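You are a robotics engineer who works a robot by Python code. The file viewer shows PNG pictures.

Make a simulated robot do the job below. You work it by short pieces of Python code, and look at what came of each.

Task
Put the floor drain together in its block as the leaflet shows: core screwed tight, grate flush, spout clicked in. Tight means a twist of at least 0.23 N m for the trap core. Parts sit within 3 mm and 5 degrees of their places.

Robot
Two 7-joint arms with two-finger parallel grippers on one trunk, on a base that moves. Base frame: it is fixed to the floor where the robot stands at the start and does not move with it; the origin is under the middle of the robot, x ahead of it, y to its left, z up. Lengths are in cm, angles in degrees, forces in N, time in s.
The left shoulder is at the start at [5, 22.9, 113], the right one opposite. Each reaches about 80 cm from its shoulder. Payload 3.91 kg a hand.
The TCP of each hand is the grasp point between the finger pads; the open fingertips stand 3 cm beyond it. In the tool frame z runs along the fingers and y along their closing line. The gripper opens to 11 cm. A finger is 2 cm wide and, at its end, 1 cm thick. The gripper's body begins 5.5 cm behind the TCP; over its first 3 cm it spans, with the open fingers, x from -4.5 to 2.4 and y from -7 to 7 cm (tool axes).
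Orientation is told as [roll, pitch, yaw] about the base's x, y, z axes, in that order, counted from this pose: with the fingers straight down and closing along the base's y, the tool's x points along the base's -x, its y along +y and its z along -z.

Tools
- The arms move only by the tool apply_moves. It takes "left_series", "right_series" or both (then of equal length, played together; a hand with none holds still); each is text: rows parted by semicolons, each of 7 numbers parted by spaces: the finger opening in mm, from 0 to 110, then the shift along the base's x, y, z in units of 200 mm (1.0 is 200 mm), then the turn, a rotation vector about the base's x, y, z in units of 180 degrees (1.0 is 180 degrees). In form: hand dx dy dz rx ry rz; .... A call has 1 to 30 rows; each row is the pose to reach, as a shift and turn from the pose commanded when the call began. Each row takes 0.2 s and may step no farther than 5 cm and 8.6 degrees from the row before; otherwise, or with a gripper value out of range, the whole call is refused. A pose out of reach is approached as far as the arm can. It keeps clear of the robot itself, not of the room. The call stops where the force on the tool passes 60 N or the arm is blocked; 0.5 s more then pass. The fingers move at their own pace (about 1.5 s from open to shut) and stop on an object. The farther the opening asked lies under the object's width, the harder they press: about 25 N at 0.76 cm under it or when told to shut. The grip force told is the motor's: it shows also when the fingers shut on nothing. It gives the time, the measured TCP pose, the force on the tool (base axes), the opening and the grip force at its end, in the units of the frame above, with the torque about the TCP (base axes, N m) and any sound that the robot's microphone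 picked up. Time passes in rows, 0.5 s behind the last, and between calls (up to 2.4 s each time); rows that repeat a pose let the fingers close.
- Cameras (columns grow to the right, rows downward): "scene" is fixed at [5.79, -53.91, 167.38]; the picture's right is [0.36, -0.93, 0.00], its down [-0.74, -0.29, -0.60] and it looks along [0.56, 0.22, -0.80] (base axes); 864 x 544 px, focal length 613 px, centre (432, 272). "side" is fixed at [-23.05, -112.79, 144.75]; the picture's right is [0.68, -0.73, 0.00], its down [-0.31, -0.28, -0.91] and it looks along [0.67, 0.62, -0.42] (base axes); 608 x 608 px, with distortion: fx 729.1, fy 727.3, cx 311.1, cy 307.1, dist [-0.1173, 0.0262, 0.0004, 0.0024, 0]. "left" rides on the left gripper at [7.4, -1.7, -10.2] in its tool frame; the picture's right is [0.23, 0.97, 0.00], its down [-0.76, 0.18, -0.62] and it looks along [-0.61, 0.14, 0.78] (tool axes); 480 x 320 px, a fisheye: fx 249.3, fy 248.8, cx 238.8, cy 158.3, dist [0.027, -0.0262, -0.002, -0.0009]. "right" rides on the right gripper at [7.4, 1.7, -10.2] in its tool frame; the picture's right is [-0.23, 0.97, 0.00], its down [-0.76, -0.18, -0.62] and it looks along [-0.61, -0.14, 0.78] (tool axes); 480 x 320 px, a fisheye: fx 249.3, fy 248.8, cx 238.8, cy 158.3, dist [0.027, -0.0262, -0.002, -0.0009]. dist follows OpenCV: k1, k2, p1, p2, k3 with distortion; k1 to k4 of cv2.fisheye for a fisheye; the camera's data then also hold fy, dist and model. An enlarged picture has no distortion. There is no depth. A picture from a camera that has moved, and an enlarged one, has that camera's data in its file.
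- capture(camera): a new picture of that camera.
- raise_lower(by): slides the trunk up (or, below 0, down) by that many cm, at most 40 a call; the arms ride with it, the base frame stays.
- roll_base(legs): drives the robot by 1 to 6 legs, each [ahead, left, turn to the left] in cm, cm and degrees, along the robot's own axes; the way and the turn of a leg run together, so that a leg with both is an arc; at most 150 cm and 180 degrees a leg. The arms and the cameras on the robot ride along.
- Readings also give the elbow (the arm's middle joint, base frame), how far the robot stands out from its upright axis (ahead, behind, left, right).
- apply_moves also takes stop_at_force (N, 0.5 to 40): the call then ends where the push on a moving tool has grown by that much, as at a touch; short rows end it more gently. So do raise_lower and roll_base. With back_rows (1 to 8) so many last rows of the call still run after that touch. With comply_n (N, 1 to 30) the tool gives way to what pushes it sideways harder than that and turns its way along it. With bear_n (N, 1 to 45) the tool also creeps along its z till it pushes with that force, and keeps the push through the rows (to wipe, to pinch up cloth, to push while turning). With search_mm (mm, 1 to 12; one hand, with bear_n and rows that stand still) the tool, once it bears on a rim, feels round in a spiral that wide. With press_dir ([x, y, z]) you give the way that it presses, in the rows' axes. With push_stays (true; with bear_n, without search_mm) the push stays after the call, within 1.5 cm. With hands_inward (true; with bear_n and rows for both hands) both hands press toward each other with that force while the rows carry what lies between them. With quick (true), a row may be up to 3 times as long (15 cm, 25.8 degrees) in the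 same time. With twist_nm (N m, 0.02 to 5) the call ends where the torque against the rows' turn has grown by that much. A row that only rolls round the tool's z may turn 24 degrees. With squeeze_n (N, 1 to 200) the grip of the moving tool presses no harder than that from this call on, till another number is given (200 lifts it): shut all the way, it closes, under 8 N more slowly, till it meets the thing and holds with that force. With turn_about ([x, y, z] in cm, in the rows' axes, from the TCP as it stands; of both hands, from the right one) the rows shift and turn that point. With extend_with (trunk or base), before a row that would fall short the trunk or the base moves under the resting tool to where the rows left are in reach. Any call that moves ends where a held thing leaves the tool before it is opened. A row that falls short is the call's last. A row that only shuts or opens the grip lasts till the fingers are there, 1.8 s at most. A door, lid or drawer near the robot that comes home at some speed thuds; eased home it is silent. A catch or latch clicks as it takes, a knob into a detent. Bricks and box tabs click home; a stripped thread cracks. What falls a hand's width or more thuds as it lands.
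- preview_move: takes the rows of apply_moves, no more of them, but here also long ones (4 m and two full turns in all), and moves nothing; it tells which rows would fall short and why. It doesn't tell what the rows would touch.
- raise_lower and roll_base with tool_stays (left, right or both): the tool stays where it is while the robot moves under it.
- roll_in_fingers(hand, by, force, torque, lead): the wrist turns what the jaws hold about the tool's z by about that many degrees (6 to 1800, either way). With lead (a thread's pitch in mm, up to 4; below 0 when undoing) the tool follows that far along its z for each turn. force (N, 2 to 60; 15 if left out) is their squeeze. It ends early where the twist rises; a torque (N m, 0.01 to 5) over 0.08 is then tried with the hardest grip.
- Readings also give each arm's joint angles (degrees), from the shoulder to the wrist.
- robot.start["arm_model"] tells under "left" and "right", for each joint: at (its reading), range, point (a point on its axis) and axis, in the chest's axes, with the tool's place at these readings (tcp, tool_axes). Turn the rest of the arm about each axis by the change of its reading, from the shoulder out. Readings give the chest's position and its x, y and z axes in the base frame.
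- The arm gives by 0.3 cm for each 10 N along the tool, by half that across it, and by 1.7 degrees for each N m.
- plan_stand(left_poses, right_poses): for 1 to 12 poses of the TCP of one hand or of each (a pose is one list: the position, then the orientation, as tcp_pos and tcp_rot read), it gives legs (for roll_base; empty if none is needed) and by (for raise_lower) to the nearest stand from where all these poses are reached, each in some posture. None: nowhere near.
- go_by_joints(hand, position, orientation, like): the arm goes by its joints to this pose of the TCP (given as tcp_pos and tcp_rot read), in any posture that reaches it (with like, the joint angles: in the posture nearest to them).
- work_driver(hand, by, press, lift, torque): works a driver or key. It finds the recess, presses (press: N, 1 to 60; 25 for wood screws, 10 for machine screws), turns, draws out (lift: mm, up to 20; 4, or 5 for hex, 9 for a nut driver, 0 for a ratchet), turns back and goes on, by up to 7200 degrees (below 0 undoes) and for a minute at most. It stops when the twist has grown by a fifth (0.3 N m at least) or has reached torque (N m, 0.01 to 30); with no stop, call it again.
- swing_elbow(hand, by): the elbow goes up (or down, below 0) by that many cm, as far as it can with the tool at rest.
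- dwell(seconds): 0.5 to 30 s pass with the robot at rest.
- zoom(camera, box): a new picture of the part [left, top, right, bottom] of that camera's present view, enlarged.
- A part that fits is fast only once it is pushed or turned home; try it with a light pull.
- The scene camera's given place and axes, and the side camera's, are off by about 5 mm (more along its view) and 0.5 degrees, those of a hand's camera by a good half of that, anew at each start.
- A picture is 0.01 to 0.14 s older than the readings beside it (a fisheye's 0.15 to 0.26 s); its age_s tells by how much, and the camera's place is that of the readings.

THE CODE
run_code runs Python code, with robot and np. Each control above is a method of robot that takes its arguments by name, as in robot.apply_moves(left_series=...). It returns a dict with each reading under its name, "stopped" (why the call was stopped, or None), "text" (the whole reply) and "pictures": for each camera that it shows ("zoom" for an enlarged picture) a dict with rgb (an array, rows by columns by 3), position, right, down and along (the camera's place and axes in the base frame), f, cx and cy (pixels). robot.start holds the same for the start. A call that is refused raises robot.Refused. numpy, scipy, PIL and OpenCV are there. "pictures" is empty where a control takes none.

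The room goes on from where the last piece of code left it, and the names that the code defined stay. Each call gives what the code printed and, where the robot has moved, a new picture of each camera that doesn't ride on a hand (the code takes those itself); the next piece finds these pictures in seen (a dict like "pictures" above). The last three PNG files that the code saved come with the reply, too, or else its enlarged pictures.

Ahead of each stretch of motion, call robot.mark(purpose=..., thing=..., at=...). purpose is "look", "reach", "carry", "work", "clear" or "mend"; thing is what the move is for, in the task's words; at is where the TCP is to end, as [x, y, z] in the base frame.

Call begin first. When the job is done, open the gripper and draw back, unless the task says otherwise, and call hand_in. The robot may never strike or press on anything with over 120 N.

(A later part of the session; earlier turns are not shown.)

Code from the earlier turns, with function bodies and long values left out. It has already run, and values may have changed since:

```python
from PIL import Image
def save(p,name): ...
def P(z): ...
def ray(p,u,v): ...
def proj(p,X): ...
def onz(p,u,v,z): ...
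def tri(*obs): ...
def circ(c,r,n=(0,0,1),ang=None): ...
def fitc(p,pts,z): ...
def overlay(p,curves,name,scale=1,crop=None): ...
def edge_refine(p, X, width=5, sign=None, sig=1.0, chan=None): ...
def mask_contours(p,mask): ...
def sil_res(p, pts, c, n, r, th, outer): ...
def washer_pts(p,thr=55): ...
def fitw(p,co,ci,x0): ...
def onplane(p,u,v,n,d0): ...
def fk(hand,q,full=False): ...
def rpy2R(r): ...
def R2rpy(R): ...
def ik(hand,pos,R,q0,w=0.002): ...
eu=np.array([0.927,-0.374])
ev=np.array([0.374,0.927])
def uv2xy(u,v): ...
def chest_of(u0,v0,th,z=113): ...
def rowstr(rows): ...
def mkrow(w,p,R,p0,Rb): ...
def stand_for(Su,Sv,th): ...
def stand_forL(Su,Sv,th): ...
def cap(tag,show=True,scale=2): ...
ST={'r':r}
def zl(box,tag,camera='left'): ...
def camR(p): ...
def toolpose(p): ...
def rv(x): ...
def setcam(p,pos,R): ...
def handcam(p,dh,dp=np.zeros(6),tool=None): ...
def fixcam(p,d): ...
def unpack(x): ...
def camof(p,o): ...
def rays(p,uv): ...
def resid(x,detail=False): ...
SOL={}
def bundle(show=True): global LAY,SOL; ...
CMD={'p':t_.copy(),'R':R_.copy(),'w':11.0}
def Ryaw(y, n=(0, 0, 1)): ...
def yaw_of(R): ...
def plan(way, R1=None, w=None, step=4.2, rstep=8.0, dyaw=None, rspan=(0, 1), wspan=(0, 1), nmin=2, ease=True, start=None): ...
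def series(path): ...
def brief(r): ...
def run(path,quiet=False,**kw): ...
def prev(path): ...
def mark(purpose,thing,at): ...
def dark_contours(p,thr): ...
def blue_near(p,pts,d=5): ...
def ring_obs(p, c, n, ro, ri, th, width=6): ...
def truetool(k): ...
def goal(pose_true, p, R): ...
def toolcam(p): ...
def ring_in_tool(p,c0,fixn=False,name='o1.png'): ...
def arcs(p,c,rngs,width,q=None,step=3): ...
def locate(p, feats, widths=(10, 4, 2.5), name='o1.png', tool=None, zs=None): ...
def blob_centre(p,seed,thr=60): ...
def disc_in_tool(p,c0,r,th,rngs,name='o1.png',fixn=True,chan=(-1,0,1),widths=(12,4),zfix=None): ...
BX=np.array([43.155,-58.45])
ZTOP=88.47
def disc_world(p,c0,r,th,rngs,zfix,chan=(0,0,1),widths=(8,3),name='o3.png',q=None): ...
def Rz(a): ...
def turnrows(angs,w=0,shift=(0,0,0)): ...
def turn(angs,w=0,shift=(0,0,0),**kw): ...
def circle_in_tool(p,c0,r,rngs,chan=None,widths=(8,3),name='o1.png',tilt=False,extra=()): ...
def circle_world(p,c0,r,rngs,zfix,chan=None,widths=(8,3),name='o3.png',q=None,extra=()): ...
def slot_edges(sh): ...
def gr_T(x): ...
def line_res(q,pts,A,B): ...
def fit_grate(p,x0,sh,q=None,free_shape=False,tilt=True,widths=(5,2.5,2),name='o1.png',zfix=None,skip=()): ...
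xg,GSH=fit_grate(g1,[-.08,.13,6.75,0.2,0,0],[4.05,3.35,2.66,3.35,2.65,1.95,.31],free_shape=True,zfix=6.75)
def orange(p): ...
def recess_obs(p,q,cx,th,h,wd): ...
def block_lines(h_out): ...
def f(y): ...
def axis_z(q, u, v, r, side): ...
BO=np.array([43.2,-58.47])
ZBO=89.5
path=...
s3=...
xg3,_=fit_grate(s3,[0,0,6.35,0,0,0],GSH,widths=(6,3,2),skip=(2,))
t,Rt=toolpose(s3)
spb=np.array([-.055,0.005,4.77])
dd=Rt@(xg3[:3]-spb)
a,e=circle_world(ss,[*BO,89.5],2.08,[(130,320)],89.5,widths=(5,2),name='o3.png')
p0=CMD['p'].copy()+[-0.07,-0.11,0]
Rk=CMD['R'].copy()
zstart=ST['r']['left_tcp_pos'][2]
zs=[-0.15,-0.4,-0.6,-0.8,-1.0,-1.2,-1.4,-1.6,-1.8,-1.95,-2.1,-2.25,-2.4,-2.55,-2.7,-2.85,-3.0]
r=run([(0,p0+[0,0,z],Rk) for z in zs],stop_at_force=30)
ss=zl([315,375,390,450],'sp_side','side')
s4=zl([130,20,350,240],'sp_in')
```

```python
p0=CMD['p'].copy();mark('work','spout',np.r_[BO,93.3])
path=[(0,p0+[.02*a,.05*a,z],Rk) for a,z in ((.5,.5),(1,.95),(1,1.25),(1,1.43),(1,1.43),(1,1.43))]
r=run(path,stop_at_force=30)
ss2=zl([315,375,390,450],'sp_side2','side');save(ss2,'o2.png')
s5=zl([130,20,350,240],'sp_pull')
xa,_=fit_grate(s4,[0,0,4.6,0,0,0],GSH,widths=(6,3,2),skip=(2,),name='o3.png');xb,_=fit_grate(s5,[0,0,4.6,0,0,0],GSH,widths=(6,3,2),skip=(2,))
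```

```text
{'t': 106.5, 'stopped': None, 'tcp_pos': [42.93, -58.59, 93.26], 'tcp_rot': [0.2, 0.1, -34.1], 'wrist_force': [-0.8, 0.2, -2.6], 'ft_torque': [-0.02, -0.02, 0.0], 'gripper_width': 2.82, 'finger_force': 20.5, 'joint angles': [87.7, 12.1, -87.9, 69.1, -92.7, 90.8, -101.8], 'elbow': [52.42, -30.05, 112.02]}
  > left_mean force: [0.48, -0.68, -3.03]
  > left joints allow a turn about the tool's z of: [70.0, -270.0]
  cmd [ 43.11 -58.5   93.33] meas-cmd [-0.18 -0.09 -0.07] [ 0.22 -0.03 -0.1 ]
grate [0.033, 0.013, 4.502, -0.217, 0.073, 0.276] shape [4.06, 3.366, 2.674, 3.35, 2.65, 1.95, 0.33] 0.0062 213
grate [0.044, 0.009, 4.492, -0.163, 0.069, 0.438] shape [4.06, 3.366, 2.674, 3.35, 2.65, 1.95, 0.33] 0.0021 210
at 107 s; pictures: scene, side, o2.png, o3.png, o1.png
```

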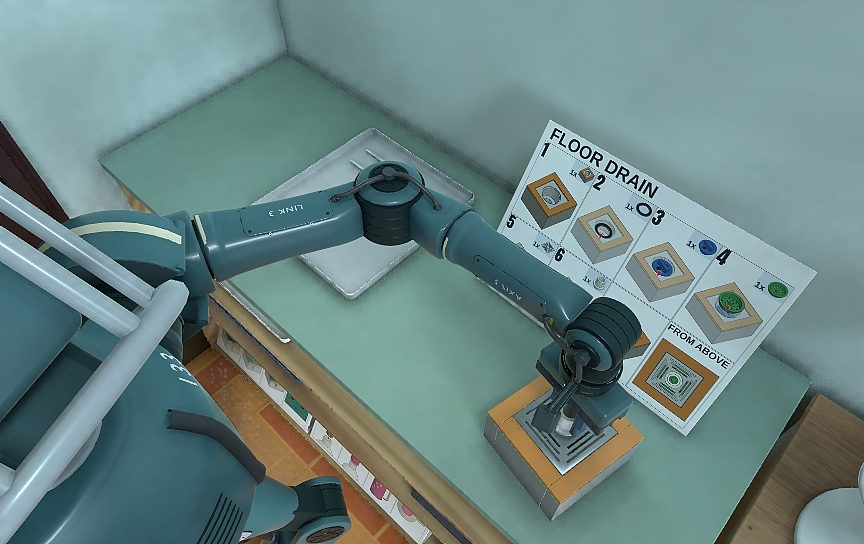

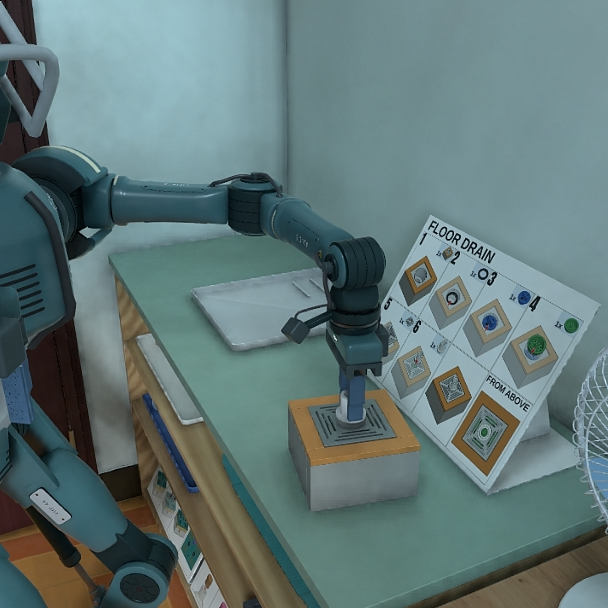

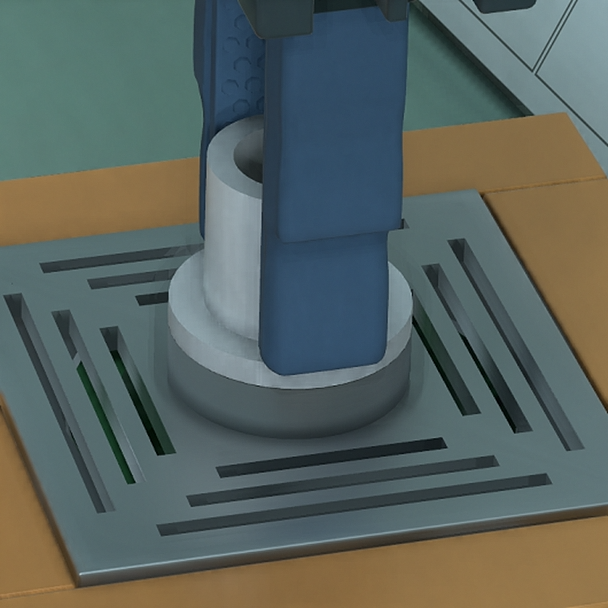

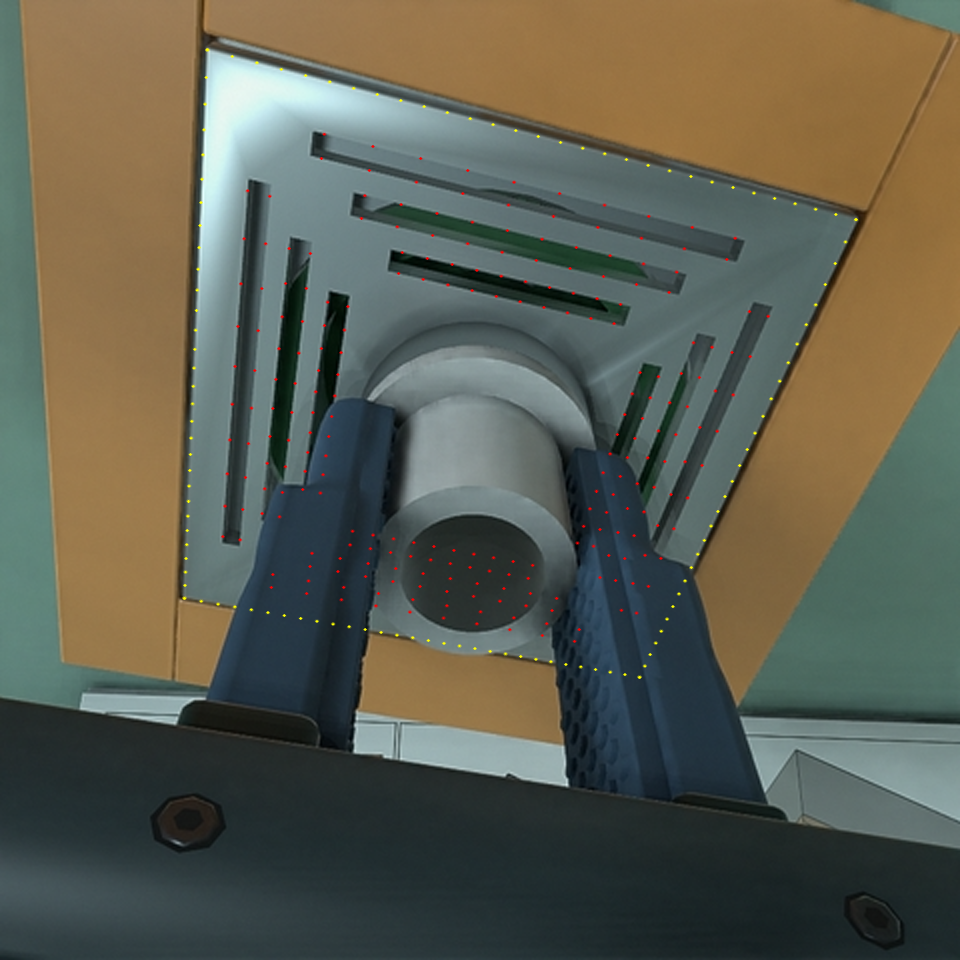

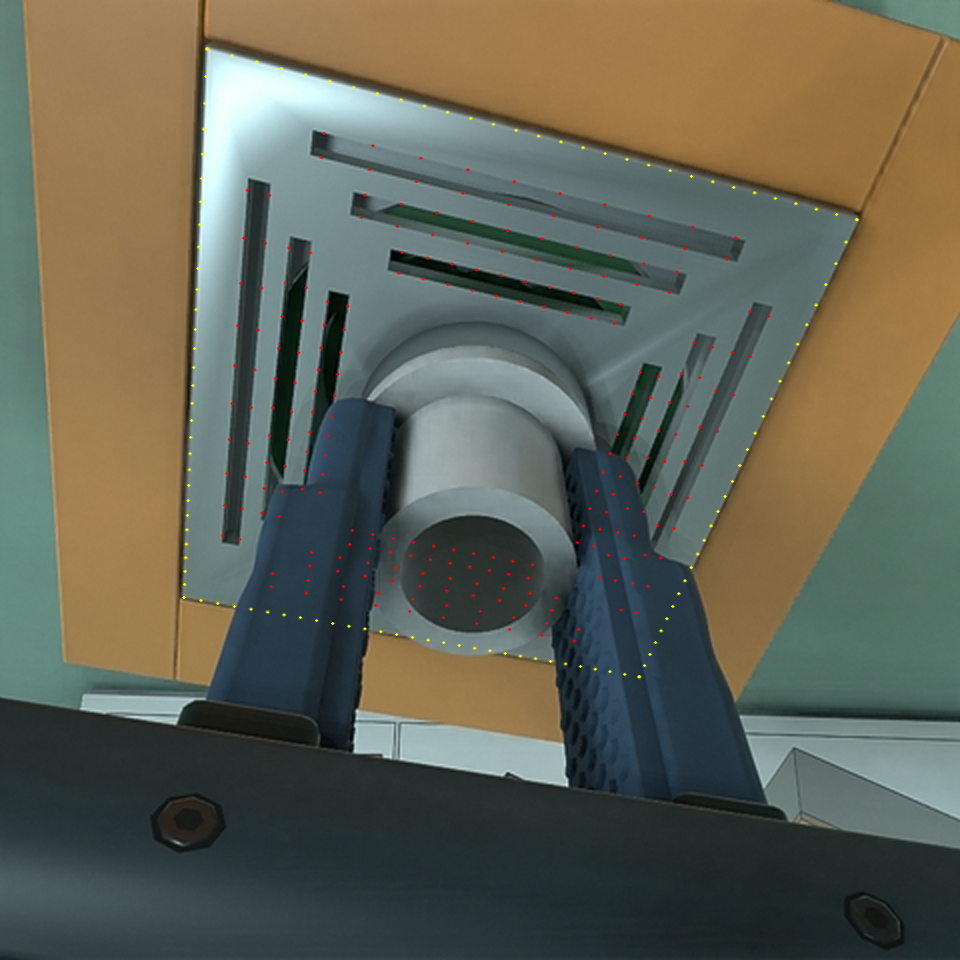

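```python
p0=CMD['p'].copy();dl=Rz(-34)@np.array([.04,0,0]);mark('work','spout',np.r_[BO,93.0])
r=run([(0,p0+dl+[0,0,z],Rk) for z in (-.15,-.3,-.42,-.52)])
if r['left_wrist_force'][2]>0.5:
    p0=CMD['p'].copy()
    end=p0+np.r_[-eu*11+ev*9,14]
    mark('clear','spout',end)
    st=dict(p=p0,R=Rk,w=4.6)
    path=[(4.6,p0,Rk)]+plan([p0+[0,0,5],end],w=9.0,wspan=(0.2,1),start=st,step=3.8)
    if prev(path): r=run(path)
fs=zl([285,360,425,520],'f_side','side');save(fs,'o1.png')
fc=zl([480,350,660,525],'f_scene','scene');save(fc,'o2.png')
```

```text
{'t': 107.5, 'stopped': None, 'tcp_pos': [42.99, -58.44, 93.01], 'tcp_rot': [0.0, -0.2, -34.2], 'wrist_force': [-2.0, 0.0, 3.1], 'ft_torque': [-0.03, -0.08, 0.01], 'gripper_width': 2.82, 'finger_force': 21.0, 'joint angles': [87.5, 12.1, -88.0, 69.1, -92.9, 90.4, -101.8], 'elbow': [52.55, -29.76, 111.74]}
  > left joints allow a turn about the tool's z of: [70.0, -270.0]
  cmd [ 43.14 -58.52  92.81] meas-cmd [-0.15  0.08  0.2 ] [-0.11 -0.17 -0.2 ]
11 rows: every row is in reach
{'t': 111.0, 'stopped': None, 'tcp_pos': [36.38, -45.99, 106.76], 'tcp_rot': [-0.1, -0.2, -34.1], 'wrist_force': [-0.9, -0.2, 0.3], 'ft_torque': [0.06, -0.02, 0.02], 'gripper_width': 8.93, 'finger_force': 0.1, 'joint angles': [103.7, 24.2, -82.3, 103.4, -74.7, 99.8, -77.5], 'elbow': [56.52, -24.35, 120.37]}
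  > left joints allow a turn about the tool's z of: [90.0, -290.0]
  cmd [ 36.31 -46.07 106.81] meas-cmd [ 0.07  0.08 -0.05] [-0.19 -0.11 -0.1 ]
at 111 s; pictures: scene, side, o1.png, o2.png
```

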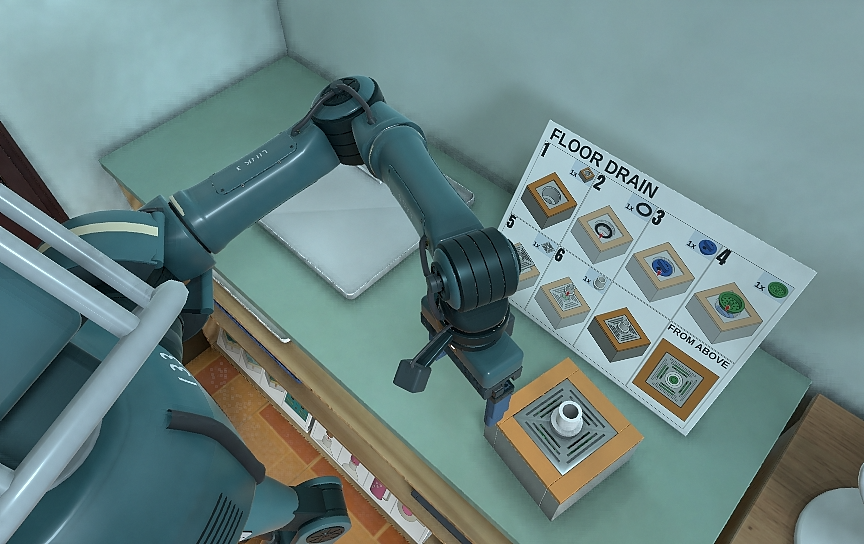

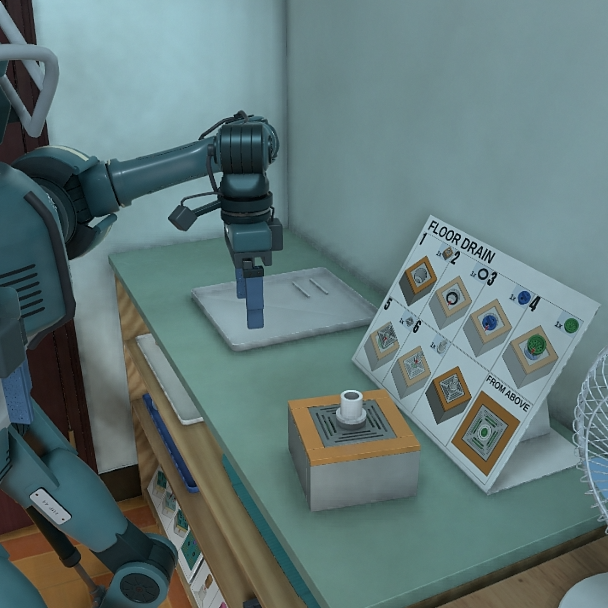

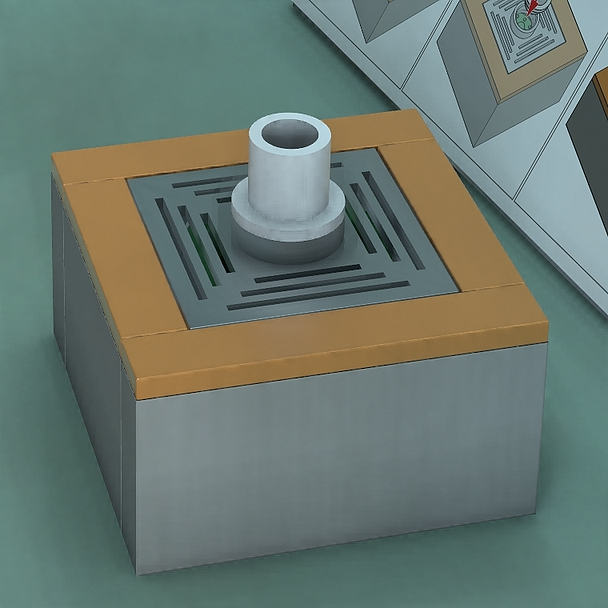

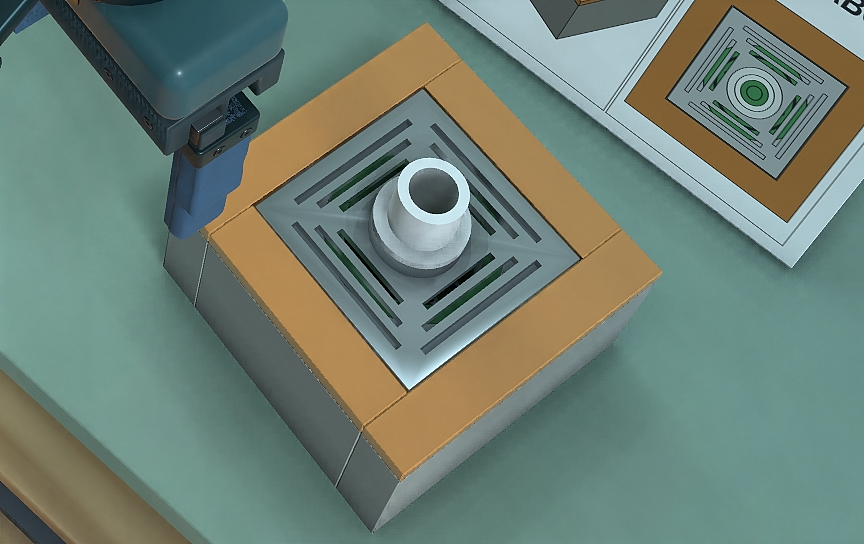

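```python
qs,qc=camof(fs,SOL),camof(fc,SOL)
for a,b in [((127,179),(257,207)),((376,149),(424,91)),((458,291),(580,258)),((190,328),(409,388))]:
    X,e=tri((qs,*a),(qc,*b));print('grate corner',X,'above tiles',round(X[2]-ZTOP,2),e)
X,e=tri((qs,290,134),(qc,433,191));print('spout top',X,X[:2]-BX,'expected z',ZBO+3.22,e)
```

```text
grate corner [ 41.72 -51.65  88.53] above tiles 0.06 [0.02, 0.02]
grate corner [ 49.97 -57.2   88.46] above tiles -0.01 [0.03, 0.03]
grate corner [ 44.49 -65.35  88.48] above tiles 0.01 [0.01, 0.01]
grate corner [ 36.31 -59.8   88.45] above tiles -0.02 [0.04, 0.04]
spout top [ 43.12 -58.46  92.76] [-0.03 -0.01] expected z 92.72 [0.01, 0.01]
at 111 s; pictures: none, as the robot has not moved
```

Request:
hand_in()

```text
Handed in.
```

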